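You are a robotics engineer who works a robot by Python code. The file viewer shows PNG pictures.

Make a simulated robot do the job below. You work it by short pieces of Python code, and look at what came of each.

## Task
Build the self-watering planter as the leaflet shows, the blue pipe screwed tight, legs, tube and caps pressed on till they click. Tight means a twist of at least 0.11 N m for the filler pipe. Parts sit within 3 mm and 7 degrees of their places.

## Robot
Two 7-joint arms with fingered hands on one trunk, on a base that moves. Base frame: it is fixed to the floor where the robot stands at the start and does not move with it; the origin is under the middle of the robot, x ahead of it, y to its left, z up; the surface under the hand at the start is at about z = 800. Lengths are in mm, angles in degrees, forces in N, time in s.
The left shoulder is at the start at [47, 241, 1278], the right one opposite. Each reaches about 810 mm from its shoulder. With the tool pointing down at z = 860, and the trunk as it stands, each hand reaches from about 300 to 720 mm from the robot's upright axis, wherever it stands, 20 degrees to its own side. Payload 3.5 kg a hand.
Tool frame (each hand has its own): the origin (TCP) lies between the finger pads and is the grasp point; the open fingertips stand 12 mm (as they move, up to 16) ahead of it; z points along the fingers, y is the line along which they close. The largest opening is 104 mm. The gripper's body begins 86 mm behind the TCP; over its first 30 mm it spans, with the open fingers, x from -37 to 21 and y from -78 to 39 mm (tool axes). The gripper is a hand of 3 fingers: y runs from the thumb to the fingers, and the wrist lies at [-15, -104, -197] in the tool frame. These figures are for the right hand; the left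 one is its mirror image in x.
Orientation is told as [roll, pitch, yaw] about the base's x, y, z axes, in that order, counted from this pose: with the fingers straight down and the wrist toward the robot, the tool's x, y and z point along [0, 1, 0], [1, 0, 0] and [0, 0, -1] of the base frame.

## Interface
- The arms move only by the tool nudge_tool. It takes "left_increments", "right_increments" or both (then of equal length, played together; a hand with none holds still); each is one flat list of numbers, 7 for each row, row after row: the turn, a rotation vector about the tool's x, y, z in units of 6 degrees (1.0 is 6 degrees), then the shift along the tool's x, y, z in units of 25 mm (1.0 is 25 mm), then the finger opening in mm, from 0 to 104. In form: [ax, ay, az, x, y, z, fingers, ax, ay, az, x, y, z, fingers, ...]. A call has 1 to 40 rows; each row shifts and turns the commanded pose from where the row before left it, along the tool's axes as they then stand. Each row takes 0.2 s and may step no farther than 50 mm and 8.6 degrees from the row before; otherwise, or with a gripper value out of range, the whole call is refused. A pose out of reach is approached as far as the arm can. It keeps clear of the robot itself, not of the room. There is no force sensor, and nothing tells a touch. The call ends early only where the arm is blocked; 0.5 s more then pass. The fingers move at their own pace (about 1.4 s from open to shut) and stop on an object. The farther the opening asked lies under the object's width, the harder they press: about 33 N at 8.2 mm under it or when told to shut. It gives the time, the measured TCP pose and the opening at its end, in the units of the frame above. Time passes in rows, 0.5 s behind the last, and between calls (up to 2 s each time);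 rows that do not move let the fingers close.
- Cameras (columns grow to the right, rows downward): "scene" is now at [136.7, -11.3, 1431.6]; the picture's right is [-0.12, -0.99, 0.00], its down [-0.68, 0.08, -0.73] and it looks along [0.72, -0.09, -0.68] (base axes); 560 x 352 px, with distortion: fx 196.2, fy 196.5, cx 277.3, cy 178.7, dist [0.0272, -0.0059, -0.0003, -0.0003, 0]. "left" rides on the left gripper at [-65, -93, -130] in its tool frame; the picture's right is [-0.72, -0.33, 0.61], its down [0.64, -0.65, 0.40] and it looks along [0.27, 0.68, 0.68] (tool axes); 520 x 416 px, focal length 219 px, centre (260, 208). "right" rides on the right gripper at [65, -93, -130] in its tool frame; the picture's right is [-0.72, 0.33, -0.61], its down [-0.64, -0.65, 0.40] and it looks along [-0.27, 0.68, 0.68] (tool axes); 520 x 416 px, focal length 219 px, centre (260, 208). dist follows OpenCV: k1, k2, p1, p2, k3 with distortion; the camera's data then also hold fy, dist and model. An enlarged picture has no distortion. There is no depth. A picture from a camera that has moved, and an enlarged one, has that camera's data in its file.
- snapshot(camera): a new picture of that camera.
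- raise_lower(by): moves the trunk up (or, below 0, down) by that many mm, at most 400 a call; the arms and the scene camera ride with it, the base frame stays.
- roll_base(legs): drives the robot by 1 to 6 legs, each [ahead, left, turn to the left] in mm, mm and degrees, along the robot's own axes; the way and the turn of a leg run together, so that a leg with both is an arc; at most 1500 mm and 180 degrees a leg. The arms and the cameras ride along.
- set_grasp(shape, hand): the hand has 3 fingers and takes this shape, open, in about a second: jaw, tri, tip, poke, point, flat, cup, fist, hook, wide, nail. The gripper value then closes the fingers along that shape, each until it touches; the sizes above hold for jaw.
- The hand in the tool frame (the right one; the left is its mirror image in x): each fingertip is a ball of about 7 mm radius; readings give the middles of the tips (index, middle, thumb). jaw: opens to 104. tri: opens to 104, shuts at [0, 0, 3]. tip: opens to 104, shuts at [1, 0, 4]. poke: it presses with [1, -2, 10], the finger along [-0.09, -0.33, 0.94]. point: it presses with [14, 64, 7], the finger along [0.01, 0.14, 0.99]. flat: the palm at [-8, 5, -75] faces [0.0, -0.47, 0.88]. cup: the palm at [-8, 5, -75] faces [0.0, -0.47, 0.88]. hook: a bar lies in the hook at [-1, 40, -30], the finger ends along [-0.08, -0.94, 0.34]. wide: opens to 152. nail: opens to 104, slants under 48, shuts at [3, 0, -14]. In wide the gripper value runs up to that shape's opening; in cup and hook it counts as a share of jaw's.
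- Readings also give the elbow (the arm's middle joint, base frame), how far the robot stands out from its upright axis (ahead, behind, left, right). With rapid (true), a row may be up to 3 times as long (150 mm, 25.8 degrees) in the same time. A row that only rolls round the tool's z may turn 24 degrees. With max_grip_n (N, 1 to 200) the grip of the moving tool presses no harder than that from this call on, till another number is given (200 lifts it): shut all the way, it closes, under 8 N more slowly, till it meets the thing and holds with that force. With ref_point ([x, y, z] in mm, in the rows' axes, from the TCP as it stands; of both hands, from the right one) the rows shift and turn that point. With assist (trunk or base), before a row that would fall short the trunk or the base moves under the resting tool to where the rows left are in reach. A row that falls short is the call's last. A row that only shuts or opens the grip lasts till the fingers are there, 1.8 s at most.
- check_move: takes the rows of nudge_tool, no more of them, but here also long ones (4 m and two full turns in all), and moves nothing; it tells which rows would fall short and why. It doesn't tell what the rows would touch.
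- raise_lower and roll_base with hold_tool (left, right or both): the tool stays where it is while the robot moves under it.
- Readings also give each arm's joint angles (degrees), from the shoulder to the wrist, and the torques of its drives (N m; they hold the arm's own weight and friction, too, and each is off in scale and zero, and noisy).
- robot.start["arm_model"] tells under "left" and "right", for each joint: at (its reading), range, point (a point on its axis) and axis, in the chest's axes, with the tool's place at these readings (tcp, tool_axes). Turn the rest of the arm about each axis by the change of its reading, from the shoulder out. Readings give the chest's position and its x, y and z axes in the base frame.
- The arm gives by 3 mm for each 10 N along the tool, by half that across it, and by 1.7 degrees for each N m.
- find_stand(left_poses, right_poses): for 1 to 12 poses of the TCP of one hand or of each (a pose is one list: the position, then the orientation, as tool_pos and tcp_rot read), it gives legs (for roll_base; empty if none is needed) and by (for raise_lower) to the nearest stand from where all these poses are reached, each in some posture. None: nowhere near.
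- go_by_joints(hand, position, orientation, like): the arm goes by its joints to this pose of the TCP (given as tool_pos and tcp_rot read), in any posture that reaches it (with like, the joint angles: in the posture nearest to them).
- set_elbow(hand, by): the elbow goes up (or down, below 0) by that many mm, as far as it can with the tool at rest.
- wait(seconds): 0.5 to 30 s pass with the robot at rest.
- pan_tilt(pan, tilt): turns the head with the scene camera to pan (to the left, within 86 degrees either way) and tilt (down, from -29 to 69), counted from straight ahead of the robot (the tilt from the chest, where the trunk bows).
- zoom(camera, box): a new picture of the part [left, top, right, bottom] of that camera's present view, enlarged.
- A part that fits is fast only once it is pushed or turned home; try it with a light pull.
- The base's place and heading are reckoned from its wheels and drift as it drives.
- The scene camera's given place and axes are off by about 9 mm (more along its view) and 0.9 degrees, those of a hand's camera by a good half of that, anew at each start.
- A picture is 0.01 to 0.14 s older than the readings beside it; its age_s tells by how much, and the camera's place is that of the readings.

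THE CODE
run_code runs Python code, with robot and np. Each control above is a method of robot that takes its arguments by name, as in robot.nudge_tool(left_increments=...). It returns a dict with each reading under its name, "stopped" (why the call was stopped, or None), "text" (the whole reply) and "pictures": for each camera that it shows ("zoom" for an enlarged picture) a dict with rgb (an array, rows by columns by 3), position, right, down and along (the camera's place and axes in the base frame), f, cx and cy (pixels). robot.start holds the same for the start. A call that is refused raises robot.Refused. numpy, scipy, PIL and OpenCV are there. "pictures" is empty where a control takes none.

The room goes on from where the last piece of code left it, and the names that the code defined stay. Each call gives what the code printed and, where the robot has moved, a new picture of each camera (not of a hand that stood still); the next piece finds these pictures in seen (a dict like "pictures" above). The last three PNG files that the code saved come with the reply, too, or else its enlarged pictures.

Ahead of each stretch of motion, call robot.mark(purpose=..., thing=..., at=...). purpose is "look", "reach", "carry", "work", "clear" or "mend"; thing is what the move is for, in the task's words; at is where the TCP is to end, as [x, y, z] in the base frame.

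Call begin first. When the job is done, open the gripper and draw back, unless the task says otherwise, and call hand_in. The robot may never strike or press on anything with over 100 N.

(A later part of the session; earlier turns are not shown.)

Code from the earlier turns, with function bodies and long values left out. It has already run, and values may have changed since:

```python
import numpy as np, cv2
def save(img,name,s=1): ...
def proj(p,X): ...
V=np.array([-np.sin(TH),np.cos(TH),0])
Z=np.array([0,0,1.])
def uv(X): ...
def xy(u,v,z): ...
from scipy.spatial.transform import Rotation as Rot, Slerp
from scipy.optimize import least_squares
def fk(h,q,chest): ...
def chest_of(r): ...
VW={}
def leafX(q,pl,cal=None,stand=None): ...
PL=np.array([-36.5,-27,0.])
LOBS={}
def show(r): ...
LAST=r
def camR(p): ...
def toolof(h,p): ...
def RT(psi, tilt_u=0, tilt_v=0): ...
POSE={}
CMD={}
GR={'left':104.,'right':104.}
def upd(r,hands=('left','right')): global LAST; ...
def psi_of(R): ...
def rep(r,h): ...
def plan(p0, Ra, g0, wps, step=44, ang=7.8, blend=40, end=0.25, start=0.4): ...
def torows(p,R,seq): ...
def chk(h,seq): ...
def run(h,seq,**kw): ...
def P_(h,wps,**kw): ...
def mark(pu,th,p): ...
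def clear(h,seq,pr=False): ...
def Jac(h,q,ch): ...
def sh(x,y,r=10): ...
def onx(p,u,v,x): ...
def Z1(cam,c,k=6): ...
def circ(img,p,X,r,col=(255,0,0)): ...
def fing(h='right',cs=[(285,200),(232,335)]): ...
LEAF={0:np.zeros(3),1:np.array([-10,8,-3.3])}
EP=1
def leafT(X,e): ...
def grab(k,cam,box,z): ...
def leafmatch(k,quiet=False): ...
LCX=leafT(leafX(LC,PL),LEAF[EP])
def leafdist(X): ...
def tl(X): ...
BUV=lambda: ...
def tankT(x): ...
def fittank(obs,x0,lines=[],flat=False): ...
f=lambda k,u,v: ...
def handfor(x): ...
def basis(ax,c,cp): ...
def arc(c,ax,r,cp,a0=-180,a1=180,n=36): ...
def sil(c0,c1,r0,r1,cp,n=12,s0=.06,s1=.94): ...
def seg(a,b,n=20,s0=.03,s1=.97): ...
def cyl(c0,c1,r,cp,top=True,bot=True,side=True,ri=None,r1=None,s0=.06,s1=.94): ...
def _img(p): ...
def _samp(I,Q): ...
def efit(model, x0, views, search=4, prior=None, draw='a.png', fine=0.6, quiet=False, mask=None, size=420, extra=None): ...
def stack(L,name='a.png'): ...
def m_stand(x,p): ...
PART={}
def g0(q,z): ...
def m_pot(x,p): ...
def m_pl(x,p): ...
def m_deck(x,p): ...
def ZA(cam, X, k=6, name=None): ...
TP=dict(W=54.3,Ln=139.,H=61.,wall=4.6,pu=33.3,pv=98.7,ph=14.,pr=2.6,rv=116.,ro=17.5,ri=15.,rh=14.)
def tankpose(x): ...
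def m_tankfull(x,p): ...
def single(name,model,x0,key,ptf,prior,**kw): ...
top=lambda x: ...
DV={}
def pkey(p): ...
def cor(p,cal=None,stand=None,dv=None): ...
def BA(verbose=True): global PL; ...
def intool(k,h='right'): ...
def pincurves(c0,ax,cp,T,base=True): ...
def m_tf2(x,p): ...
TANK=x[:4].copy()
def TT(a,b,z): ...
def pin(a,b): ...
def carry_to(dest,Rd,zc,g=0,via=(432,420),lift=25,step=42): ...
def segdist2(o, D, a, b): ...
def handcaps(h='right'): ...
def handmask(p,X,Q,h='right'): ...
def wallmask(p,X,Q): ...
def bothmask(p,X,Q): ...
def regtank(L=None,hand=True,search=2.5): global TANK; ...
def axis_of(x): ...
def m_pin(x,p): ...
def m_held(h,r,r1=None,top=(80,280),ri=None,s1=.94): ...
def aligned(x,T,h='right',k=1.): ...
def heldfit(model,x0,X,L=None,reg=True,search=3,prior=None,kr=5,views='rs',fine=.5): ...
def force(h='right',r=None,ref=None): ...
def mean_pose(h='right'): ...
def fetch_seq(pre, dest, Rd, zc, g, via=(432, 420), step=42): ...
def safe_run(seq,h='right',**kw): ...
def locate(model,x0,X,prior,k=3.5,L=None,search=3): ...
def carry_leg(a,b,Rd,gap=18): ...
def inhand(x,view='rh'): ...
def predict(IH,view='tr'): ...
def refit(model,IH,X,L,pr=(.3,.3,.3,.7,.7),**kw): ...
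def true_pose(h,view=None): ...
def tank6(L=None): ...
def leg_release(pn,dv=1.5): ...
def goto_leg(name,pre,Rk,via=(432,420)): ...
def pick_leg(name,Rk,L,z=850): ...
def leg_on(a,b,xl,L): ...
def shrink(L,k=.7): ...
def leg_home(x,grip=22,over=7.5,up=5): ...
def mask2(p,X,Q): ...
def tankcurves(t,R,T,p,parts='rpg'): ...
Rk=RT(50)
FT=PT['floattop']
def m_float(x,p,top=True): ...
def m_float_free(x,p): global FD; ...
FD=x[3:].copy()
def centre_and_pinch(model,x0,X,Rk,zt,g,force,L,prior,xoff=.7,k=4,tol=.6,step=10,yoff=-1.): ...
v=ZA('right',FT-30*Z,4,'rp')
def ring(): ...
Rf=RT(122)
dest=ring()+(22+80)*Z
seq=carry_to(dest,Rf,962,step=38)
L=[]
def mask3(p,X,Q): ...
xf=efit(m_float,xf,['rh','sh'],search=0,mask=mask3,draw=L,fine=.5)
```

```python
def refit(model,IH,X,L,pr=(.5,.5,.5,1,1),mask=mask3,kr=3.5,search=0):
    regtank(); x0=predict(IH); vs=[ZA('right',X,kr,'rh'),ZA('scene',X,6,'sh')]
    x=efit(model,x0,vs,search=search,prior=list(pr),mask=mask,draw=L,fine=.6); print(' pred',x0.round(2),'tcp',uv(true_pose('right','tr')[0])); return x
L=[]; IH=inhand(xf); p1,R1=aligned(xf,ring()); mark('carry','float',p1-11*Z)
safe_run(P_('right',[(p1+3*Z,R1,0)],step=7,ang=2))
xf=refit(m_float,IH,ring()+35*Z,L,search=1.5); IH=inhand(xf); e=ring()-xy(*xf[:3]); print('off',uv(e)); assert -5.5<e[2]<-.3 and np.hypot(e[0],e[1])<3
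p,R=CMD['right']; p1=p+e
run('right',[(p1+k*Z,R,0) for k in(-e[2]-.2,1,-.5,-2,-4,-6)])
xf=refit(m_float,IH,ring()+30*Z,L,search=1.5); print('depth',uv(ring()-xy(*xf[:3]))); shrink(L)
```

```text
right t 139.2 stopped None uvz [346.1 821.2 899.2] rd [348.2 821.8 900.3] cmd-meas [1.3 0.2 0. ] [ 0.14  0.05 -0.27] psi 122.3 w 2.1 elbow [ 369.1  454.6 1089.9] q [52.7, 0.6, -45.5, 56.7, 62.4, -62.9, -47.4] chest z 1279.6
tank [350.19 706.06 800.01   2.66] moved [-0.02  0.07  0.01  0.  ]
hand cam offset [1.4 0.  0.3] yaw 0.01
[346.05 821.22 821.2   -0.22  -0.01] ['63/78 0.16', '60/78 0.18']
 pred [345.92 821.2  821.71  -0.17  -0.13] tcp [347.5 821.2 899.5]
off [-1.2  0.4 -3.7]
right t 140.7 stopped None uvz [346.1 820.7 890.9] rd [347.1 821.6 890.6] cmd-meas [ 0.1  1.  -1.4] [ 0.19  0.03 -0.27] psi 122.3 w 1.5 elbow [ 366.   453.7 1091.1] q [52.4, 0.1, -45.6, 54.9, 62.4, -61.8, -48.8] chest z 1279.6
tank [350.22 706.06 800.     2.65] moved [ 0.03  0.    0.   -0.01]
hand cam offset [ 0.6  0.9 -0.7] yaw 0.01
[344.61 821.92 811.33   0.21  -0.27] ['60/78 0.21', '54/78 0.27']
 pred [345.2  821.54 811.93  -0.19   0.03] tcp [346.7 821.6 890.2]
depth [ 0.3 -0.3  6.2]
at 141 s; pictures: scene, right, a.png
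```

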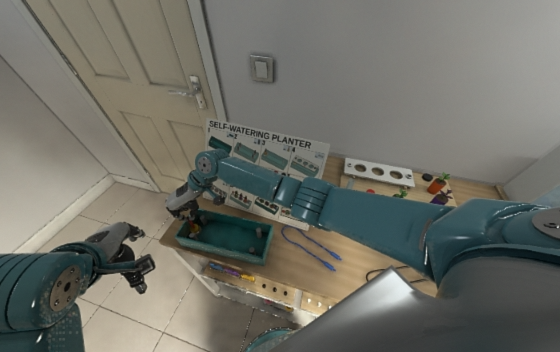

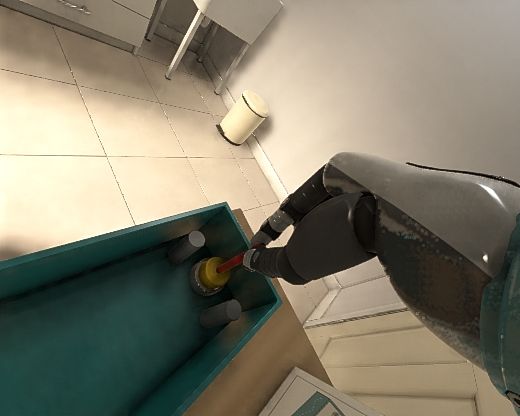

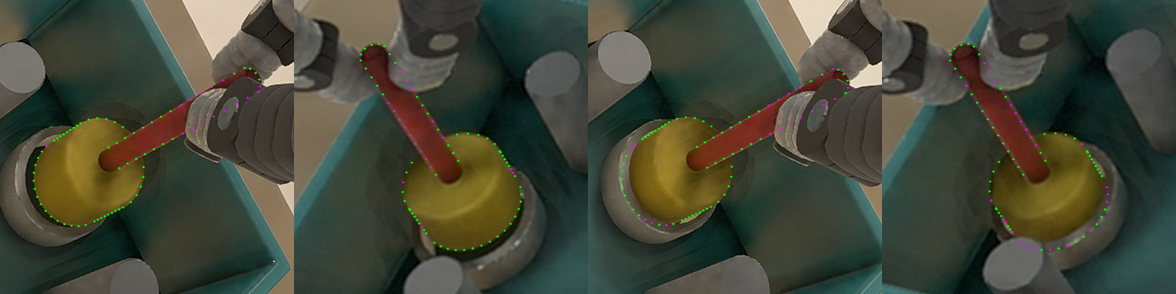

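```python
p,R=CMD['right']; pn=p-5.5*Z; mark('carry','float',pn)
run('right',[(p-2.5*Z,R,0),(p-4.5*Z,R,0),(pn,R,0),(pn,R,22)])
mark('reach','deck',xy(791,227,826))
Rd=RT(90,-13); print((Rd[:,2]@BUV()).round(2))
seq=fetch_seq([(pn+20*Z,R,22)],xy(680,250,945),Rd,935,60,via=(440,420)); clear('right',seq); safe_run(seq)
L=[]; regtank(hand=False)
v=ZA('scene',ring()+30*Z,6,'sp')
def m_rod(x,p): c=xy(x[0],x[1],806.2); cp=p['position']; return sil(c+FD[0]*Z,c+FD[2]*Z,FD[3],FD[3],cp,14,.08,.95)+[arc(c+FD[2]*Z,Z,FD[3],cp,100,260,6),arc(c+FD[0]*Z,Z,FD[1],cp,90,270,14)]
xr=efit(m_rod,uv(ring())[:2],[v],search=1.5,draw=L); print(uv(ring()))
def m_deck2(x,p):
    y=x.copy()
    if p['cam']=='right': y[:3]+=x[-3:]
    return m_deck(y[:-3],p)
x=efit(m_deck2,np.r_[PART['deck'],0,0,0],['s5b','s0','r14'],search=2.5,draw=L,size=420,fine=.7,prior=[99]*15+[.8]*3); DK=x[:-3].copy()
save(np.concatenate([L[0],L[1][:,840:]],1),'a.png')
```

```text
right t 143.0 stopped None uvz [346.4 822.5 884.4] rd [346.9 821.8 884.4] cmd-meas [-0.2 -0.8 -0.4] [ 0.21  0.06 -0.17] psi 122.2 w 20.9 elbow [ 361.3  454.8 1089.8] q [52.1, -0.2, -45.5, 53.8, 62.6, -61.2, -49.7] chest z 1279.6
[ 0.22 -0.   -0.97]
min leaflet dist finger,thumb,knuckle,cam,wrist [ 52  78  70 193 162]
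right t 147.6 stopped None uvz [680.  253.  945.6] rd [680.6 252.  946.4] cmd-meas [ 0.  -3.  -0.6] [ 0.02 -0.03 -0.33] psi 90.3 w 59.0 elbow [ 427.    60.7 1289.8] q [31.1, 96.0, -62.2, 80.7, 150.9, -37.8, -101.6] chest z 1281.2
tank [350.2  706.   800.05   2.66] moved [-0.02 -0.06  0.05  0.01]
[344.94 821.55] ['32/48 0.18']
[344.8 821.6 817.5]
[ 792.26  227.26  827.8    -0.23   48.99  133.87   25.11   69.96  115.62    8.54    7.13 -115.99   10.91    7.21    7.52    0.41   -0.06   -0.16] ['256/284 0.14', '244/284 0.16', '227/284 0.12']
at 148 s; pictures: scene, right, a.png
```

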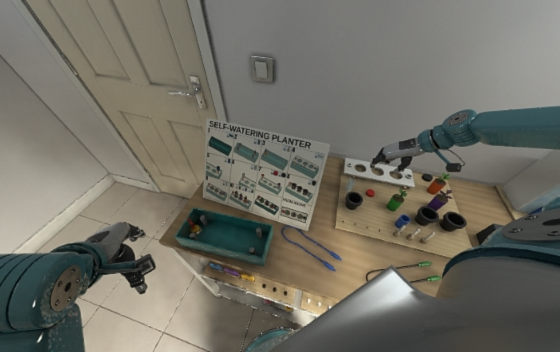

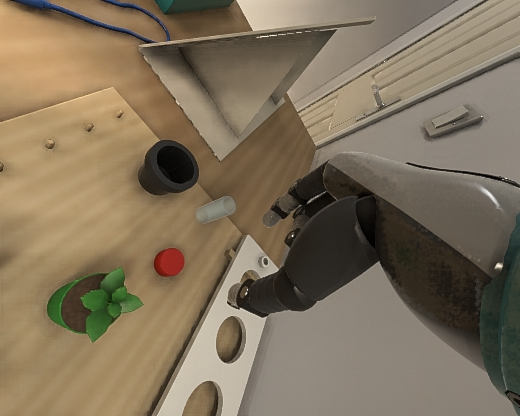

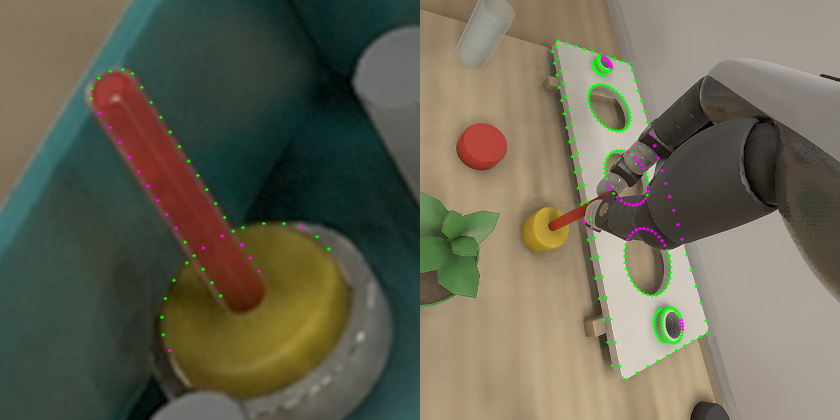

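```python
mark('reach','deck',xy(792,227,826))
r=robot.raise_lower(by=-180,hold_tool='right'); print(r['stopped'],r['chest position'],r['chest axes'],uv(np.array(r['left_tool_pos'])),uv(np.array(r['right_tool_pos'])),uv(np.array(r['right_elbow'])),r['right_joint angles'])
r=robot.set_grasp(shape='jaw',hand='right'); GR['right']=104.; upd(r); rep(r,'right'); print(r['right_fingertips'])
SCN=robot.snapshot(camera='scene')['pictures']['scene']
Gd=xy(DK[0],DK[1],DK[2]-3.7)-Rd@[-1.5,0,3.5]; print(uv(Gd))
chk('right',P_('right',[(Gd+60*Z,Rd,104),(Gd,Rd,104)]));
```

```text
None [326.7, 339.0, 1101.0] [[0.9621, 0.1512, -0.2272], [-0.1552, 0.9879, 0.0], [0.2244, 0.0353, 0.9739]] [187.5 782.9 808.5] [680.3 251.4 947.3] [ 393.9   85.4 1231.5] [40.4, 124.2, -55.8, 94.1, 162.5, -50.6, -98.2]
right t 151.9 stopped None uvz [679.8 253.3 947.8] rd [681.1 251.7 946.2] cmd-meas [ 0.2 -3.3 -2.8] [ 0.01 -0.07 -0.24] psi 90.2 w 99.6 elbow [ 393.9   85.4 1231.5] q [40.4, 124.1, -55.8, 94.1, 162.4, -50.6, -98.2] chest z 1100.9
[[5.9, 58.2, 2.5], [-10.7, 54.1, 3.7], [-0.6, -58.8, 1.9]]
[790.  227.3 827.2]
7 rows: every row is in reach
at 153 s; pictures: scene, right, left
```

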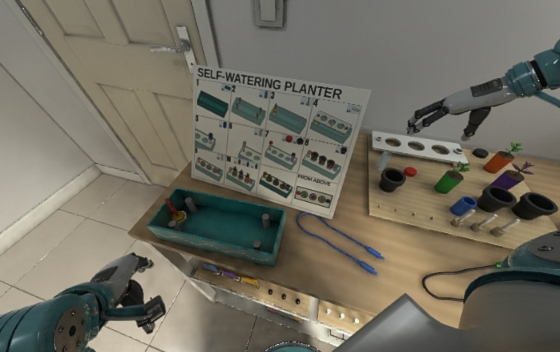

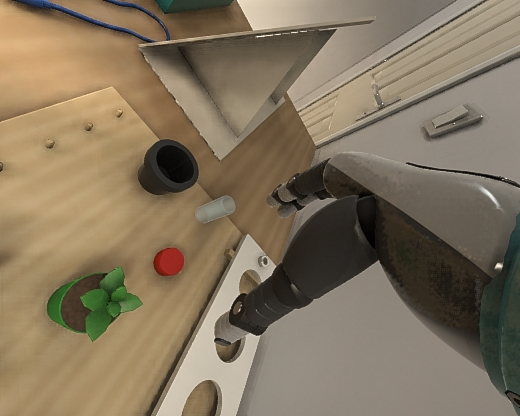

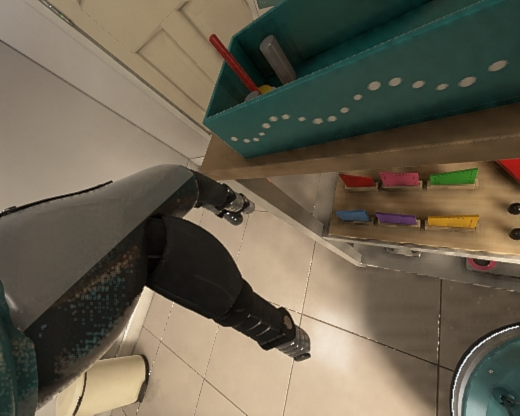

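```python
grab('s7','scene',[185,60,380,225],4); leafmatch('s7')
off=(CMD['right'][0]-mean_pose())*1.0; print(uv(off))
safe_run(P_('right',[(Gd+off+xy(-25,5,85),Rd,104),(Gd+off+28*Z,Rd,104)],step=35,blend=40))
def m_deck3(x,p): return m_deck(np.r_[x,DK[4:]],p)
L=[]; v=ZA('right',xy(*DK[:3]),1.3,'rp'); x=efit(m_deck3,DK[:4],[v],search=4,draw=L,mask=handmask,size=520,fine=.8)
tp=POSE['right'][0]+xy(*(DK[:3]-x[:3])); print('true tcp',uv(tp),'cmd',uv(CMD['right'][0])); stack(L)
```

```text
s7 leaflet pts 246 rms 0.06
[-0.5 -1.8 -1.5]
right t 159.0 stopped None uvz [789.5 226.9 855.3] rd [790.1 226.1 855.1] cmd-meas [-0.  -1.4 -1.6] [ 0.04 -0.07 -0.36] psi 90.4 w 97.0 elbow [ 484.1  118.  1087.3] q [46.0, 88.3, -41.7, 50.9, 132.5, -69.8, -97.6] chest z 1101.3
[792.39 226.94 828.33  -0.17] ['164/284 0.15']
true tcp [789.4 227.2 854.7] cmd [789.5 225.5 853.7]
at 159 s; pictures: scene, right, a.png
```

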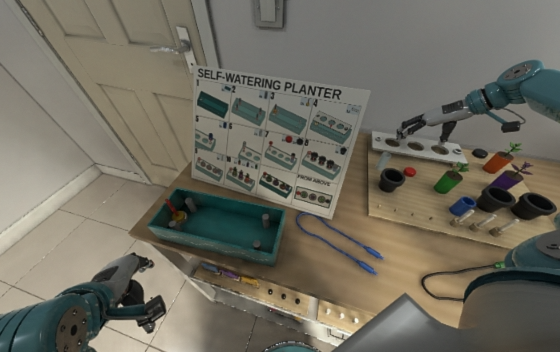

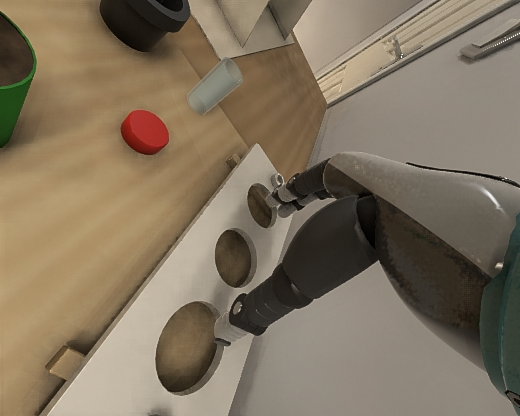

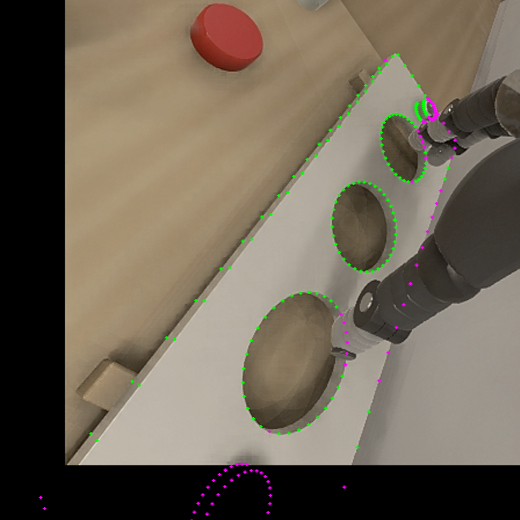

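```python
print(LAST['right_fingertips']); p,R=CMD['right']; off=p-tp; G=xy(790.2,227.3,824.5)+off
seq=P_('right',[(G+1.5*V+12*Z,Rd,104),(G+1.5*V,Rd,104)],step=8,blend=0)+[(G,Rd,80),(G,Rd,80)]
r=run('right',seq,max_grip_n=20); print(r['right_fingertips'],r['right_joint torques'])
v=ZA('right',xy(*DK[:3]),1.3,'rp'); x=efit(m_deck3,DK[:4],[v],search=2,draw=None,mask=handmask,fine=.8)
mark('carry','deck',TT(0,0,55))
r=run('right',P_('right',[(G+13*Z,Rd,80)],step=4)); print(r['right_fingertips'],r['right_joint torques'])
def deckcurves(t,R,p):
    W,Ln,rh,sp,b1,r1_,h1,b2,r2_,h2,th=DK[4:]; f=lambda a,b,c=0:t+R@[a,b,c]; cp=p['position']; ax=R[:,2]
    o=[seg(f(W,-Ln),f(W,Ln),30),seg(f(-W,-Ln),f(-W,Ln),30),seg(f(-W,Ln),f(W,Ln),12,.06,.94),seg(f(-W,-Ln),f(W,-Ln),12,.06,.94)]
    if DUNDER: o.append(seg(f(-W,-Ln,-th),f(-W,Ln,-th)))
    o+=[arc(f(0,k*sp),ax,rh,cp) for k in(-1,0,1)]+[arc(f(0,b1),ax,r1_,cp,-75,75,10),arc(f(0,b1,h1),ax,r1_,cp,90,270,10),arc(f(0,b2),ax,r2_,cp,-75,75,10),arc(f(0,b2,h2),ax,r2_,cp,90,270,10)]; return o
DUNDER=True
def m_deck6(x,p): return deckcurves(*tankT(x),p)
L=[]; v=ZA('right',xy(*DK[:3])+12*Z,1.3,'rp'); s=ZA('scene',xy(*DK[:3])+12*Z,4,'sp')
xd=efit(m_deck6,[DK[0],DK[1],DK[2]+12,0,0,DK[3]],[v,s],search=4,draw=L,mask=handmask,size=520,fine=1.); stack(L)
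```

```text
[[5.9, 58.2, 2.5], [-11.4, 59.2, 4.0], [-0.1, -60.5, 1.7]]
right t 163.7 stopped None uvz [791.1 227.9 825.6] rd [791.  228.1 825.5] cmd-meas [-0.8 -2.4 -2.1] [-0.02 -0.08 -0.19] psi 90.2 w 92.5 elbow [ 486.   124.7 1070.5] q [43.8, 85.7, -42.5, 48.5, 134.1, -67.6, -100.8] chest z 1101.3
[[4.7, 51.6, 4.7], [-9.6, 54.1, 3.7], [0.5, -48.3, 3.7]] [4.17, 13.0, 3.36, -0.2, 0.43, -0.21, -0.06]
[792.27 229.1  828.62   0.9 ] ['129/284 0.13']
right t 165.2 stopped None uvz [790.9 225.8 837.6] rd [792.2 226.6 836.5] cmd-meas [-0.6 -0.3 -1.2] [ 0.13  0.04 -0.33] psi 90.3 w 91.2 elbow [ 487.6  123.7 1077.4] q [44.6, 86.6, -41.8, 49.1, 133.1, -68.8, -99.7] chest z 1101.2
[[4.6, 50.5, 4.7], [-10.2, 52.7, 3.7], [-0.6, -49.1, 3.9]] [4.79, 14.41, 3.99, -0.07, 0.6, -0.02, 0.04]
[792.11 227.41 839.07  -0.21  -2.62   1.08] ['87/252 0.20', '190/252 0.18']
at 165 s; pictures: scene, right, a.png
```

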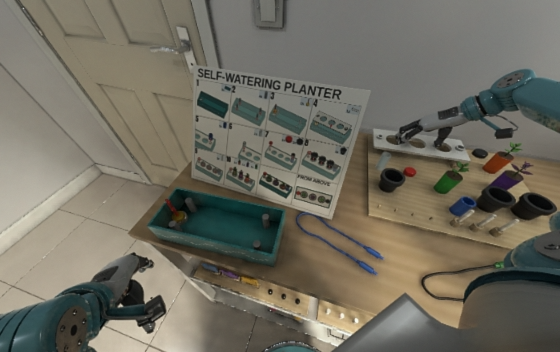

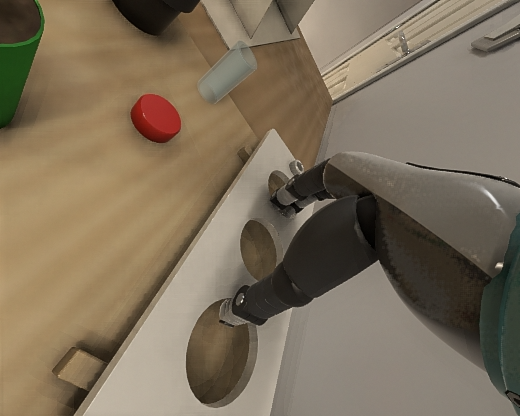

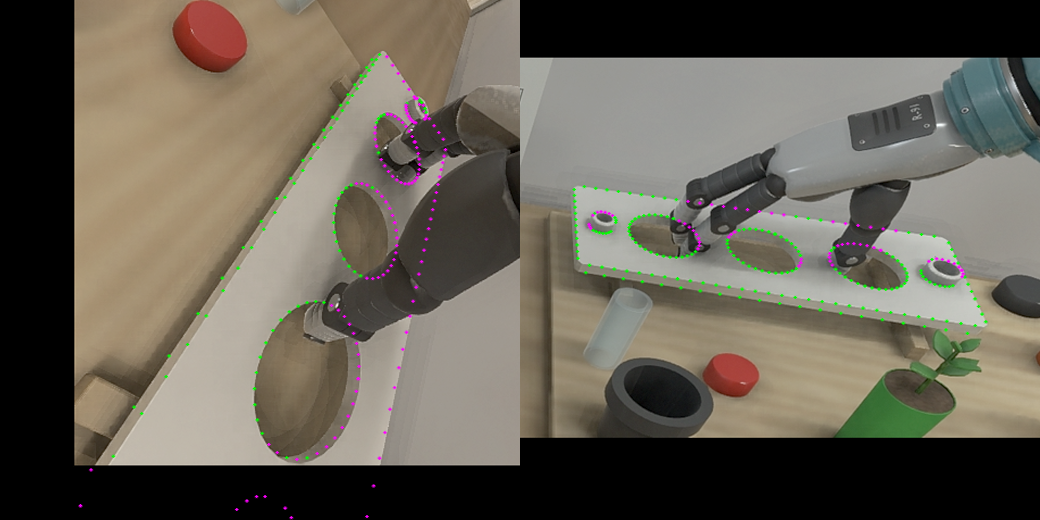

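```python
t,R=tankT(xd); hp,hR=POSE['right']; DinH=(hR.T@(t-hp),hR.T@R); off=CMD['right'][0]-POSE['right'][0]; print(DinH[0].round(1))
r=robot.raise_lower(by=110); upd(r); CMD['right']=(POSE['right'][0]+off*[1,1,0],CMD['right'][1]); rep(r,'right'); print(r['right_fingertips'],uv(np.array(r['left_tool_pos'])),r['chest position'])
SCN=robot.snapshot(camera='scene')['pictures']['scene']
def handfor(x,IH=None,g=80):
    IH=IH or DinH; t,R=tankT(np.array(x,float)); Rh=R@IH[1].T; return t-Rh@IH[0],Rh,g
wps=[handfor(x) for x in [(600,260,945,0,0,12),(455,360,925,0,0,30),(365,560,922,0,0,12),(TANK[0],TANK[1],920,0,0,TANK[3])]]
seq=P_('right',wps,step=36,blend=70); clear('right',seq); c=chk('right',seq)
rim=[np.array([a*49,b,0]) for a in(-1,1) for b in np.linspace(-134,134,13)]
print([(min(leafdist(p+R@(DinH[0]+DinH[1]@q)) for q in rim),int(p[2])) for p,R,g in seq])
```

```text
[-1.5  1.6 -1.1]
right t 167.1 stopped None uvz [789.8 227.1 947.1] rd [792.5 228.3 945.7] cmd-meas [-0.6 -0.3  0. ] [-0.04 -0.13  0.2 ] psi 89.8 w 91.2 elbow [ 481.6  144.4 1139.4] q [44.1, 70.0, -10.3, 38.2, 95.4, -82.6, -95.1] chest z 1210.0
[[5.8, 50.4, 5.1], [-10.2, 52.7, 3.7], [0.2, -49.7, 3.6]] [187.9 782.2 918.6] [289.5, 332.5, 1210.0]
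min leaflet dist finger,thumb,knuckle,cam,wrist [ 85  94 116 227 204]
23 rows: right hand would fall short: row 15, 16 (row 15: joint 4 at its end (1 is at the shoulder); short by 21.0 mm and 2.0 degrees; another posture of the arm reaches the last pose; with assist the robot looks for a place from which the rows are in reach)
[(187, 946), (164, 946), (134, 945), (107, 945), (85, 944), (70, 942), (64, 940), (29, 936), (12, 932), (29, 928), (39, 925), (45, 923), (45, 922), (47, 922), (50, 921), (56, 921), (63, 920), (70, 920), (81, 919), (90, 919), (97, 918), (102, 918), (104, 918)]
at 167 s; pictures: scene, right, left
```

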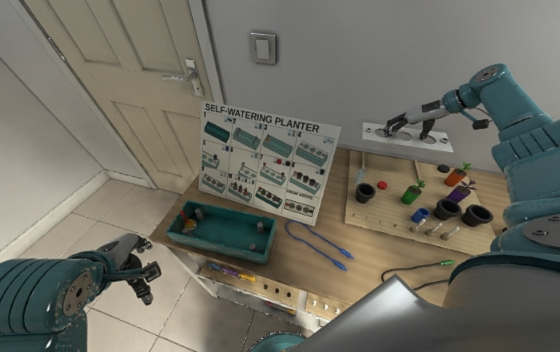

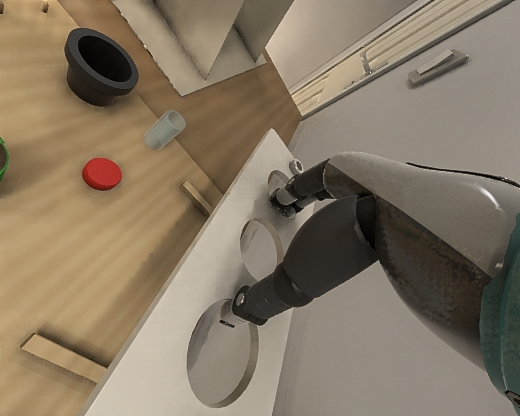

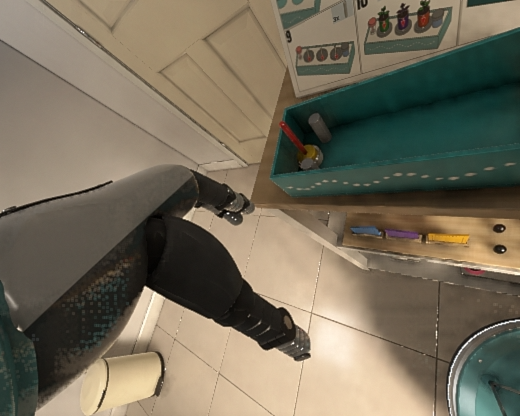

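```python
from scipy.optimize import minimize
SH=fk('right',LAST['right_joint angles'],chest_of(LAST))[2][1]; print(uv(SH))
RIM=np.array([[a*49,b,0] for a in(-1,1) for b in np.linspace(-134,134,13)])
def leafd(X):
    o=LCX[3]; a=LCX[2]-o; b=LCX[0]-o; D=X-o; s=np.clip(D@a/(a@a),0,1); t=np.clip(D@b/(b@b),0,1); return np.linalg.norm(D-s[:,None]*a-t[:,None]*b,axis=1)
for v_ in [250,300,350,400,450,500,550,600,650]:
    best=[]
    for z_ in [890,905]:
        for u_ in range(340,520,10):
            for yw in range(0,50,5):
                p,R,_=handfor((u_,v_,z_,0,0,yw)); d1=leafd(p+(DinH[0]+RIM@DinH[1].T)@R.T).min(); d2=np.linalg.norm(p+R@[-15,-104,-197]-SH)
                best.append((round(min(d1-35,d2-250,25)-yw*.1),u_,z_,yw,round(d1),round(d2)))
    print(v_,sorted(best)[::-1][:3])
```

```text
[ 222.7  282.9 1207.4]
250 [(25, 510, 905, 0, 83, 317), (25, 510, 890, 0, 81, 322), (25, 500, 905, 0, 79, 308)]
300 [(22, 470, 905, 35, 67, 319), (22, 470, 890, 35, 61, 324), (22, 460, 905, 35, 74, 310)]
350 [(22, 440, 905, 35, 64, 282), (22, 430, 890, 35, 65, 279), (21, 450, 905, 40, 60, 299)]
400 [(14, 410, 905, 45, 57, 269), (14, 410, 890, 40, 54, 268), (13, 420, 905, 40, 52, 270)]
450 [(2, 510, 905, 0, 37, 291), (2, 510, 890, 0, 37, 297), (1, 500, 890, 0, 36, 288)]
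500 [(1, 510, 890, 0, 36, 312), (-1, 510, 905, 0, 34, 306), (-2, 500, 890, 0, 33, 303)]
550 [(5, 400, 890, 5, 40, 259), (5, 400, 890, 0, 46, 255), (4, 410, 905, 0, 45, 254)]
600 [(25, 390, 905, 0, 62, 278), (25, 380, 890, 0, 64, 279), (24, 380, 905, 5, 61, 276)]
650 [(25, 390, 905, 0, 65, 317), (25, 380, 905, 0, 73, 313), (25, 380, 890, 0, 66, 318)]
at 167 s; pictures: none, as the robot has not moved
```

```python
mark('carry','deck',TT(0,0,55))
safe_run(P_('right',[handfor((600,245,945,0,0,12))],step=38))
r=robot.raise_lower(by=85,hold_tool='right'); upd(r); rep(r,'right'); print(r['right_fingertips'],uv(np.array(r['left_tool_pos'])))
CMD['right']=(POSE['right'][0]*.5+.5*np.array(r['right_tool_pos']),POSE['right'][1]); CMD['left']=POSE['left']
SCN=robot.snapshot(camera='scene')['pictures']['scene']; SH=fk('right',LAST['right_joint angles'],chest_of(LAST))[2][1]; print(uv(SH))
wps=[handfor(x) for x in [(470,285,915,0,0,28),(405,410,900,0,0,30),(385,540,900,0,0,10),(TANK[0]+6,TANK[1]-40,915,0,0,TANK[3]),(TANK[0],TANK[1],915,0,0,TANK[3])]]
seq=P_('right',wps,step=36,blend=60); c=chk('right',seq)
print([(int(leafd(p+(DinH[0]+RIM@DinH[1].T)@R.T).min()),int(np.linalg.norm(p+R@[-15,-104,-197]-SH)),int(p[2])) for p,R,g in seq])
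```

```text
right t 169.3 stopped None uvz [601.1 244.3 942.9] rd [600.7 245.5 943. ] cmd-meas [-2.  -1.   0.7] [0.2  0.26 0.04] psi 101.2 w 91.9 elbow [ 345.3   49.  1064. ] q [-27.1, 52.9, 55.5, 102.0, 95.4, -88.9, -74.3] chest z 1209.7
right t 171.3 stopped None uvz [601.5 245.1 942.1] rd [601.5 245.9 943. ] cmd-meas [-2.5 -1.9  1.5] [0.17 0.07 0.05] psi 101.2 w 92.0 elbow [ 333.8   51.6 1122.3] q [-23.6, 50.2, 40.2, 92.9, 90.1, -80.2, -82.8] chest z 1294.0
[[5.8, 50.4, 5.1], [-10.6, 53.5, 5.5], [0.2, -49.7, 3.6]] [ 186.8  781.7 1003.5]
[ 207.5  269.2 1292.6]
19 rows: every row is in reach
[(86, 432, 939), (67, 416, 934), (45, 394, 927), (42, 373, 920), (55, 352, 914), (62, 334, 909), (61, 320, 905), (57, 310, 902), (52, 303, 899), (48, 299, 898), (45, 299, 898), (46, 303, 899), (52, 312, 901), (61, 324, 904), (74, 339, 907), (87, 358, 911), (96, 377, 913), (99, 390, 913), (101, 397, 913)]
at 171 s; pictures: scene, right, left
```

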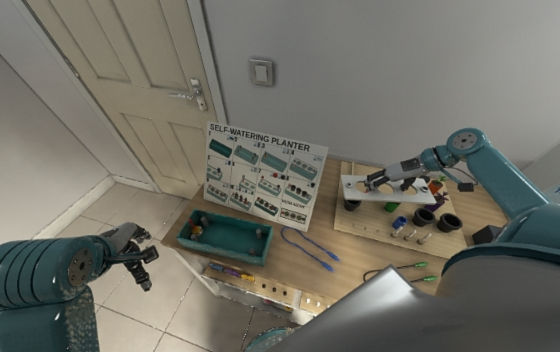

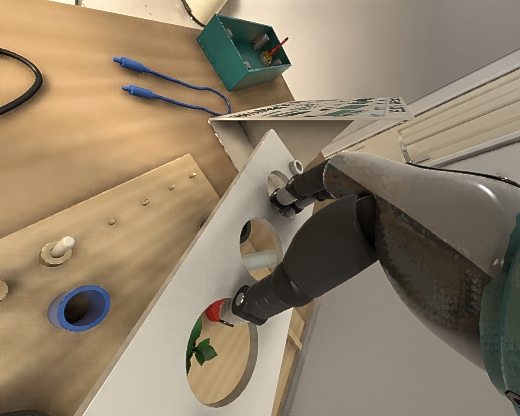

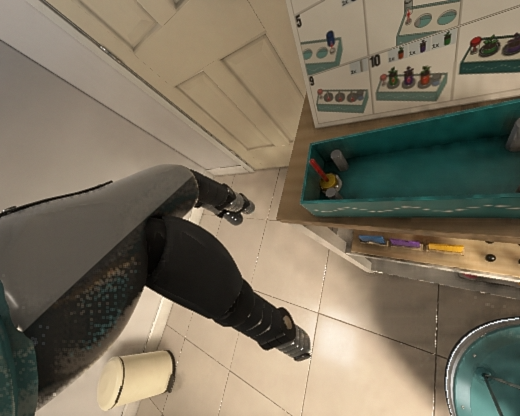

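```python
safe_run(seq); print(LAST['right_fingertips'])
def deckmask(p,X,Q):
    # tank points hidden by the held deck
    t,R=tankT(DX); o=R.T@(p['position']-t); Y=(X-t)@R; ok=np.ones(len(X),bool)
    for zz in(0,-7.5):
        s=(zz-Y[:,2])/(o[2]-Y[:,2]); E=Y+s[:,None]*(o-Y); ok&=~((s>0)&(abs(E[:,0])<50.5)&(abs(E[:,1])<135.5))
    return ok
def tmask(p,X,Q): return bothmask(p,X,Q)&deckmask(p,X,Q)
def regall(L=None,search=2,parts='r',ks=4.2):
    global TANK
    ZA('scene',TT(0,0,55),ks,'ts'); DV.pop(pkey(VW['ts']),None)
    x=efit(lambda x,p:tankcurves(*tankpose(x),TP,p,parts+'b'),TANK,['ts'],search=search,prior=[99,99,.4,99],draw=L,mask=tmask,quiet=True,fine=.6)
    print('tank',x.round(2),'moved',(x-TANK).round(2)); TANK=x.copy(); TANK[2]=800.; DV[pkey(VW['ts'])]=np.r_[camR(VW['ts']).T@((800-x[2])*Z),0,0,0]
    for cam,k,key in [('right',1.15,'tr'),('left',2.1,'tl')]:
        ZA(cam,TT(0,0,60),k,key); DV.pop(pkey(VW[key]),None)
        y=efit(lambda x,p:tankcurves(*tankpose(x),TP,p,parts),TANK,[key],search=2.5,prior=[1.5,1.5,1.5,.03],draw=L,mask=tmask,quiet=True,fine=.7)
        e=xy(*(TANK-y)[:3]); DV[pkey(VW[key])]=np.r_[camR(VW[key]).T@e,0,0,0]; print(cam,'offset',uv(e),end='; ')
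def deckpred(IH):
    t,R=true_pose('right'); Rd_=BUV().T@R@IH[1]; return np.r_[uv(t+R@IH[0]),Rot.from_matrix(Rd_).as_euler('xyz',degrees=True)]
DX=deckpred(DinH); L=[]; regall(L); L2=[]
DX=efit(m_deck6,DX,['ts','tr','tl'],search=3,draw=L2,mask=handmask,fine=.8); stack([np.concatenate(L,1),L2[0]])
```

```text
right t 175.6 stopped None uvz [347.2 703.5 916.3] rd [348.1 704.2 916.5] cmd-meas [ 1.7  0.9 -2.7] [-0.13 -0.18 -0.13] psi 92.1 w 92.5 elbow [ 327.5  334.6 1020.9] q [25.1, 10.9, -40.2, 106.0, 15.8, -76.6, -4.9] chest z 1294.6
[[6.0, 48.7, 5.2], [-10.6, 53.5, 5.5], [0.7, -49.9, 4.3]]
tank [350.2  706.   800.06   2.63] moved [-0.   -0.01  0.06 -0.03]
right offset [  2.5  19.1 -13.6]; left offset [ 0.7  1.  -0.9]; [348.7  705.65 915.28  -0.26  -2.72   2.86] ['126/252 0.20', '27/252 0.30', '115/252 0.24']
at 176 s; pictures: scene, right, a.png
```

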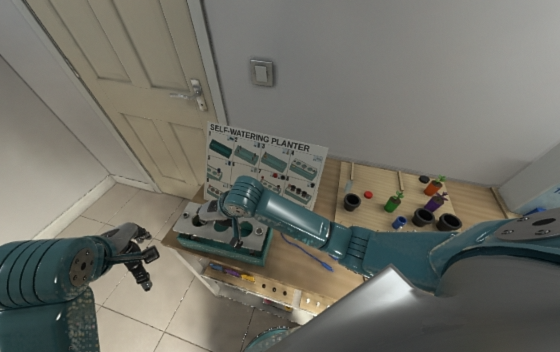

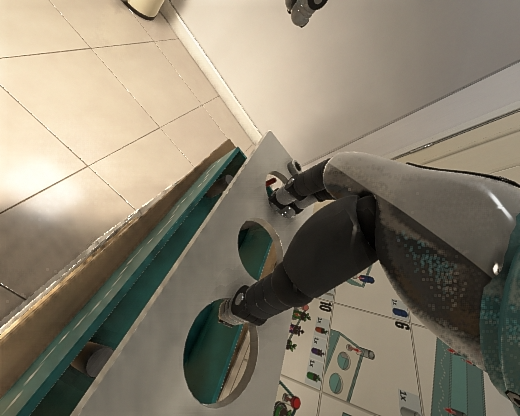

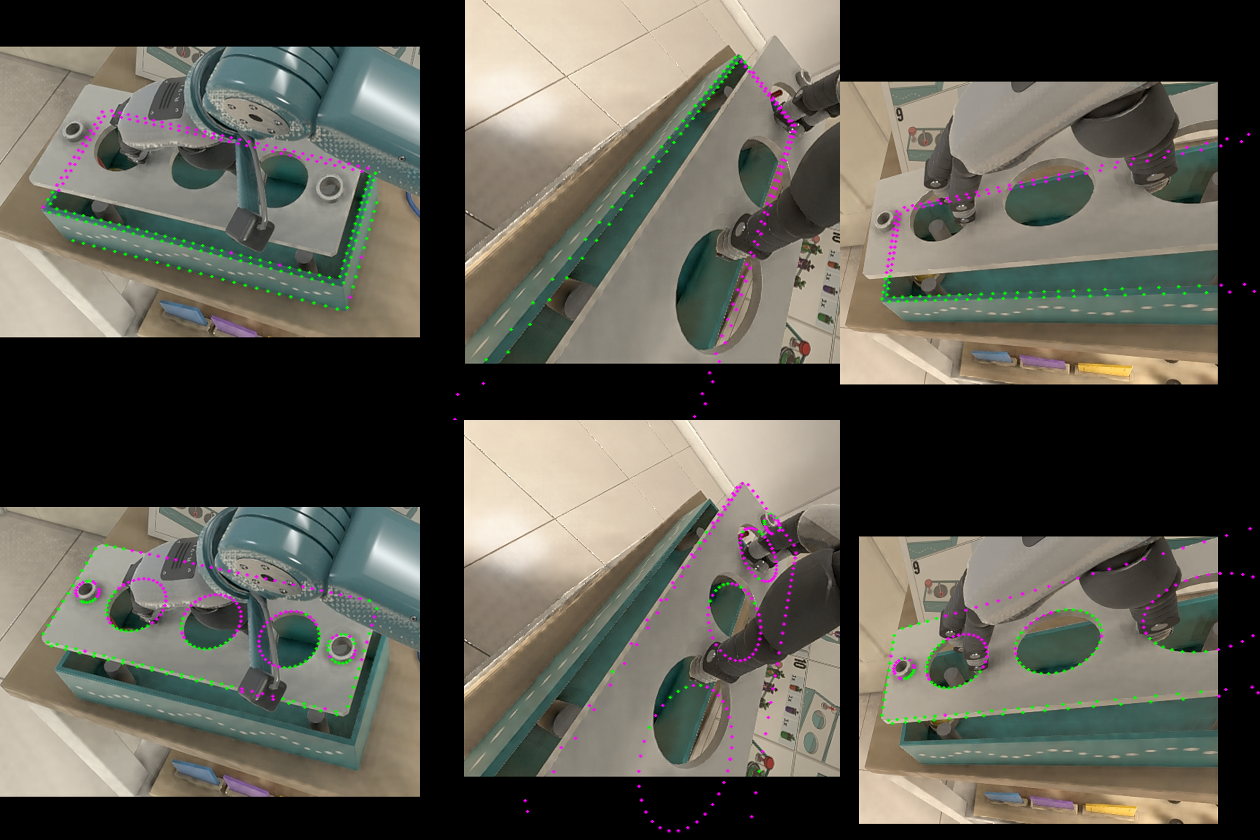

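```python
import inspect
_ls=least_squares
def efit(model,x0,views,search=4,prior=None,draw='a.png',fine=0.6,quiet=False,mask=None,size=420,extra=None):
    x=np.array(x0,float); x0=x.copy(); views=[cor(VW[v]) if isinstance(v,str) else v for v in views]
    def pts(x,p):
        cs=model(x,p); Q=[proj(p,c) for c in cs]; T=np.concatenate([np.gradient(q,axis=0) for q in Q]); T/=np.linalg.norm(T,axis=1)[:,None]+1e-9
        X=np.concatenate(cs); return np.concatenate(Q),np.stack([-T[:,1],T[:,0]],1),((X-p['position'])@p['along'])/p['f'],X
    for it,rg in enumerate([fine*2,fine*2,fine*1.3,fine,fine]):
        TG=[]; OK=[]
        for p in views:
            I=_img(p); Q,N,mm,X=pts(x,p); s=1/np.median(mm); H,W=I.shape[:2]
            ok=(Q[:,0]>4)&(Q[:,0]<W-4)&(Q[:,1]>4)&(Q[:,1]<H-4)&(mm>0)
            if mask is not None: ok&=mask(p,X,Q)
            if it==0 and search>0 and ok.sum()>5:
                st=max(1,search*s/22); g=np.arange(-search*s,search*s+.1,st); Sx=np.stack(np.meshgrid(g,g),-1).reshape(-1,1,2); e=max(1.,st*.8)
                sc=np.minimum(np.linalg.norm(_samp(I,Q[ok]+Sx+e*N[ok])-_samp(I,Q[ok]+Sx-e*N[ok]),axis=-1),22).mean(1)*(1-.15*(Sx[:,0]**2).sum(1)/(search*s)**2); Q=Q+Sx[sc.argmax(),0]
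            R_=max(rg*s,2.0); ts=np.arange(-np.ceil(R_)-1,np.ceil(R_)+1.1,.5); Tn=np.stack([N[:,1],-N[:,0]],1)
            pr=sum(_samp(I,Q[:,None]+ts[None,:,None]*N[:,None]+k*Tn[:,None]) for k in(-1.5,0,1.5))/3
            g=np.linalg.norm(pr[:,2:]-pr[:,:-2],axis=-1); tt=ts[1:-1]; ismax=np.zeros_like(g,bool); ismax[:,1:-1]=(g[:,1:-1]>=g[:,2:])&(g[:,1:-1]>g[:,:-2])
            sc=np.where(ismax,np.sqrt(g)*np.exp(-.5*(tt/(R_*1.1))**2),0); j=np.clip(sc.argmax(1),1,len(tt)-2); i=np.arange(len(Q))
            dd=.5*(g[i,j-1]-g[i,j+1])/(g[i,j-1]-2*g[i,j]+g[i,j+1]-1e-9); t=tt[j]+.5*np.clip(dd,-1,1)
            w=np.clip((g[i,j]-1.0)/4,0,1)*ok*(sc[i,j]>0); TG.append((Q+t[:,None]*N,N,mm,w)); OK.append(ok)
        fs=[.7,.35,.25,.2,.2][it]
        def res(x):
            r=np.concatenate([(((np.concatenate([proj(p,c) for c in model(x,p)])-tq)*N).sum(1))*mm*w for p,(tq,N,mm,w) in zip(views,TG)])
            r=np.sign(r)*fs*np.sqrt(np.log1p((r/fs)**2))
            return r if prior is None else np.r_[r,(x-x0)/np.array(prior)*0.3]
        x=least_squares(res,x,max_nfev=30).x
    tiles=[]; info=[]
    for p,(tq,N,mm,w),ok in zip(views,TG,OK):
        Q=pts(x,p)[0]; e=((Q-tq)*N).sum(1)*mm; good=(w>.3)&(abs(e)<.5); info.append('%d/%d %.2f'%(good.sum(),ok.sum(),np.sqrt((e[good]**2).mean()) if good.any() else 9))
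        if draw is not None:
            H,W=p['rgb'].shape[:2]; Qc=np.clip(Q,0,[W,H]); lo,hi=Qc.min(0),Qc.max(0); c=(lo+hi)/2; h=max(hi-lo)*.56+12; k=size/2/h
            im=cv2.warpAffine(p['rgb'],np.array([[k,0,size/2-k*(c[0]-.5)-.5],[0,k,size/2-k*(c[1]-.5)-.5]]),(size,size),flags=cv2.INTER_CUBIC)
            im=(255*(im/255.)**.7).astype(np.uint8)
            for q,gd,o_ in zip((Q-c)*k+size/2-.5,good,ok):
                if o_: cv2.circle(im,(int(q[0]*16),int(q[1]*16)),16,(0,255,0) if gd else (255,0,255),-1,cv2.LINE_AA,4)
            if extra:
                for cv_ in extra(p):
                    for q in (proj(p,cv_)-c)*k+size/2-.5: cv2.circle(im,(int(q[0]*16),int(q[1]*16)),14,(255,255,0),-1,cv2.LINE_AA,4)
            tiles.append(im)
    if draw is not None:
        im=np.concatenate(tiles,1)
        if isinstance(draw,list): draw.append(im)
        else: save(im,draw)
    if not quiet: print(x.round(2),info)
    return x
def regleaf(k):
    DV.pop(pkey(VW[k]),None); leafmatch(k); a,b=LOBS[k]; X=leafT(leafX(a,PL),LEAF[EP]); key=pkey(VW[k])
    def res(d):
        p=cor(VW[k],dv={key:d}); return np.r_[((proj(p,X)-b)*(((X-p['position'])@p['along'])/p['f'])[:,None]).ravel()/.1*np.sqrt(6/len(a)),d/[.8,.8,.8,.04,.04,.04]]
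    DV[key]=least_squares(res,np.zeros(6)).x; print(k,'dv',DV[key].round(2))
grab('l8','left',[285,0,520,130],3); regleaf('l8'); grab('s8','scene',[200,120,330,195],5); regleaf('s8')
DV.pop(pkey(VW['tr']),None); L=[]
ZA('scene',TT(0,0,80),4.2,'ts'); ZA('left',TT(0,20,85),2.1,'tl')
x=efit(lambda x,p:tankcurves(*tankpose(x),TP,p,'r'+('b' if p['cam']=='scene' else '')),TANK,['ts','tl'],search=1.5,draw=None,mask=tmask)
DX=efit(m_deck6,DX,['ts','tl'],search=1.5,draw=L,mask=handmask,fine=.7,size=560)
xr=efit(m_deck6,DX,['tr'],search=3,draw=None,mask=handmask,fine=.7); print('pred',deckpred(DinH).round(2)); stack(L)
```

```text
l8 leaflet pts 14 rms 0.06
l8 dv [ 0.02 -0.18 -0.49 -0.01 -0.   -0.01]
s8 leaflet pts 159 rms 0.05
s8 dv [ 0.01  0.06 -0.14 -0.   -0.   -0.  ]
[350.35 706.17 799.25   2.63] ['124/133 0.20', '52/54 0.19']
[348.05 704.83 916.68  -0.37  -2.67   2.84] ['126/160 0.17', '119/137 0.21']
[347.23 704.02 918.56  -0.52  -2.61   2.77] ['130/143 0.19']
pred [348.5  705.1  917.7    0.14   0.17   2.79]
at 176 s; pictures: a.png
```

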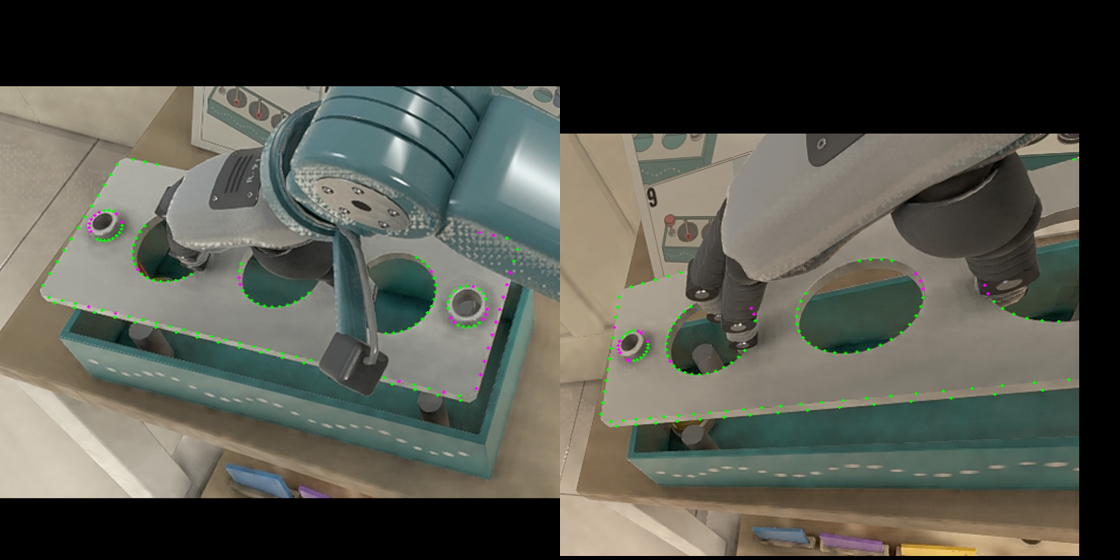

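```python
def deck_to(z,DX,k=1.,du=0,dv=0):
    t,R=tankT(DX); t2,R2=tankT(np.array([TANK[0]+du,TANK[1]+dv,z,0,0,TANK[3]])); Rr=Rot.from_rotvec(k*Rot.from_matrix(R2@R.T).as_rotvec()).as_matrix(); p,Rh=CMD['right']; return t2+Rr@(p-t),Rr@Rh
def deck_meas(z,L,size=480):
    global DX
    DX=np.array([TANK[0],TANK[1],z,0,0,TANK[3]])
    grab('l8','left',[285,0,520,130],3); regleaf('l8'); grab('s8','scene',[200,120,330,195],5); regleaf('s8')
    ZA('scene',TT(0,0,z-810),4.2,'ts'); ZA('left',TT(0,20,z-805),2.1,'tl'); ZA('right',TT(0,20,z-800),1.15,'tr')
    DX=efit(m_deck6,DX,['ts','tl'],search=2.5,draw=L,mask=handmask,fine=.7,size=size)
    xr=efit(m_deck6,DX,['tr'],search=2.5,draw=None,mask=handmask,fine=.7)
    xt=efit(lambda x,p:tankcurves(*tankpose(x),TP,p,'r'+('b' if p['cam']=='scene' else '')),TANK,['ts','tl'],search=1.5,draw=None,mask=tmask,prior=[9,9,.1,9])
    t,R=tankT(DX); print('boss hole',uv(t+R@[0,DK[8],-7.5]),'deck-tank',(DX[[0,1,5]]-xt[[0,1,3]]).round(2)); return xt
p1,R1=deck_to(901,DX); safe_run(P_('right',[(p1,R1,80)],step=6,ang=1.5))
L=[]; xt=deck_meas(901,L); stack(L)
```

```text
right t 176.8 stopped None uvz [348.9 705.2 900.4] rd [349.8 706.1 900.5] cmd-meas [ 2.   0.4 -2.5] [ 0.2  -0.15 -0.11] psi 91.8 w 93.0 elbow [ 334.6  329.  1026.9] q [25.8, 12.6, -41.1, 103.0, 19.3, -72.9, -3.5] chest z 1294.3
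l8 leaflet pts 18 rms 0.12
l8 dv [-0.02 -0.09 -0.43 -0.   -0.   -0.01]
s8 leaflet pts 160 rms 0.05
s8 dv [ 0.01  0.12 -0.22 -0.   -0.   -0.  ]
[350.39 705.91 901.23  -0.46   0.41   3.27] ['127/166 0.19', '119/143 0.14']
[349.45 705.91 902.64  -0.77   0.7    3.16] ['134/145 0.19']
[350.11 706.01 799.99   2.64] ['128/132 0.21', '48/52 0.18']
boss hole [343.7 821.3 892.8] deck-tank [ 0.28 -0.11  0.63]
at 177 s; pictures: scene, right, a.png
```

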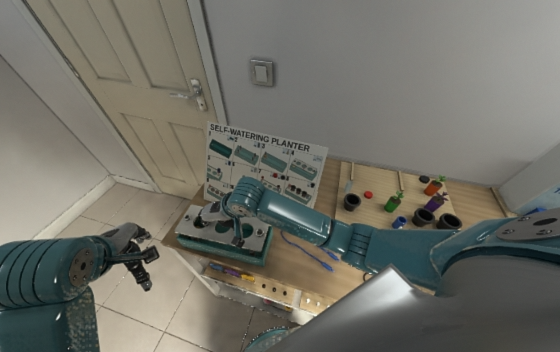

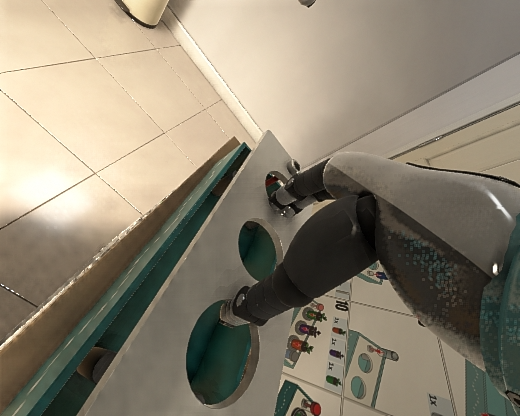

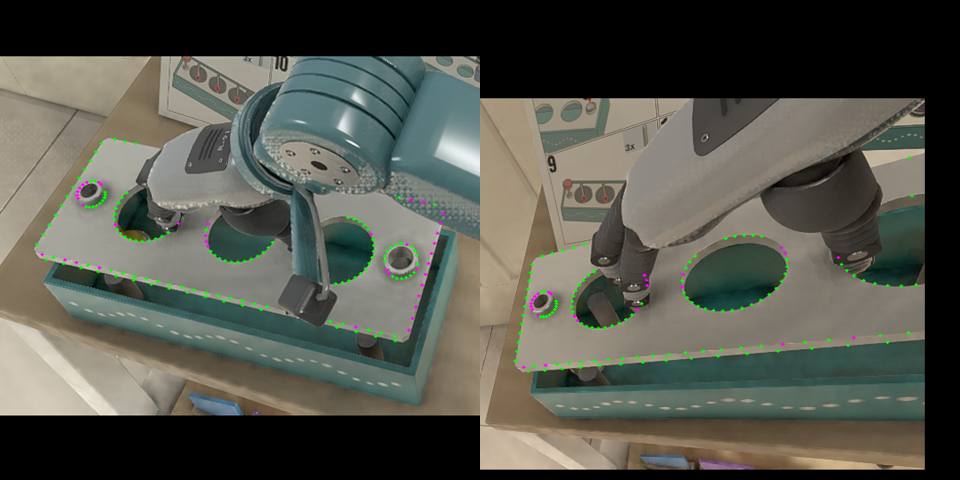

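```python
p1,R1=deck_to(871.5,DX,k=.9); dz=29.7
safe_run([(p1+k*Z,R1,80) for k in(dz-.5,dz-2.5,dz-5,dz-8,17,11,6,2,0)]); print(LAST['right_fingertips'],LAST['right_joint torques'])
L=[]; xt=deck_meas(871.5,L); stack(L)
```

```text
right t 178.8 stopped None uvz [350.9 704.9 869.8] rd [350.2 706.8 870.6] cmd-meas [-0.2  0.8 -1.6] [-0.03 -0.18 -0.13] psi 91.3 w 91.0 elbow [ 326.9  321.6 1021. ] q [23.7, 12.6, -41.9, 99.1, 17.4, -66.8, -3.9] chest z 1294.3
[[5.8, 47.9, 4.8], [-10.6, 53.5, 5.5], [0.2, -50.1, 4.5]] [7.85, -1.52, 1.63, 5.47, -0.14, 0.72, -0.01]
l8 leaflet pts 33 rms 0.1
l8 dv [-0.04 -0.03 -0.47  0.01 -0.01  0.01]
s8 leaflet pts 190 rms 0.05
s8 dv [ 0.09  0.1  -0.16 -0.   -0.   -0.  ]
[351.07 705.58 871.96   0.52   1.38   2.31] ['113/161 0.18', '113/138 0.17']
[351.65 705.16 872.34   0.4    1.39   2.21] ['119/139 0.19']
[350.1  706.07 799.98   2.63] ['100/112 0.18', '46/51 0.21']
boss hole [346.3 821.2 865.5] deck-tank [ 0.97 -0.49 -0.33]
at 179 s; pictures: scene, right, a.png
```

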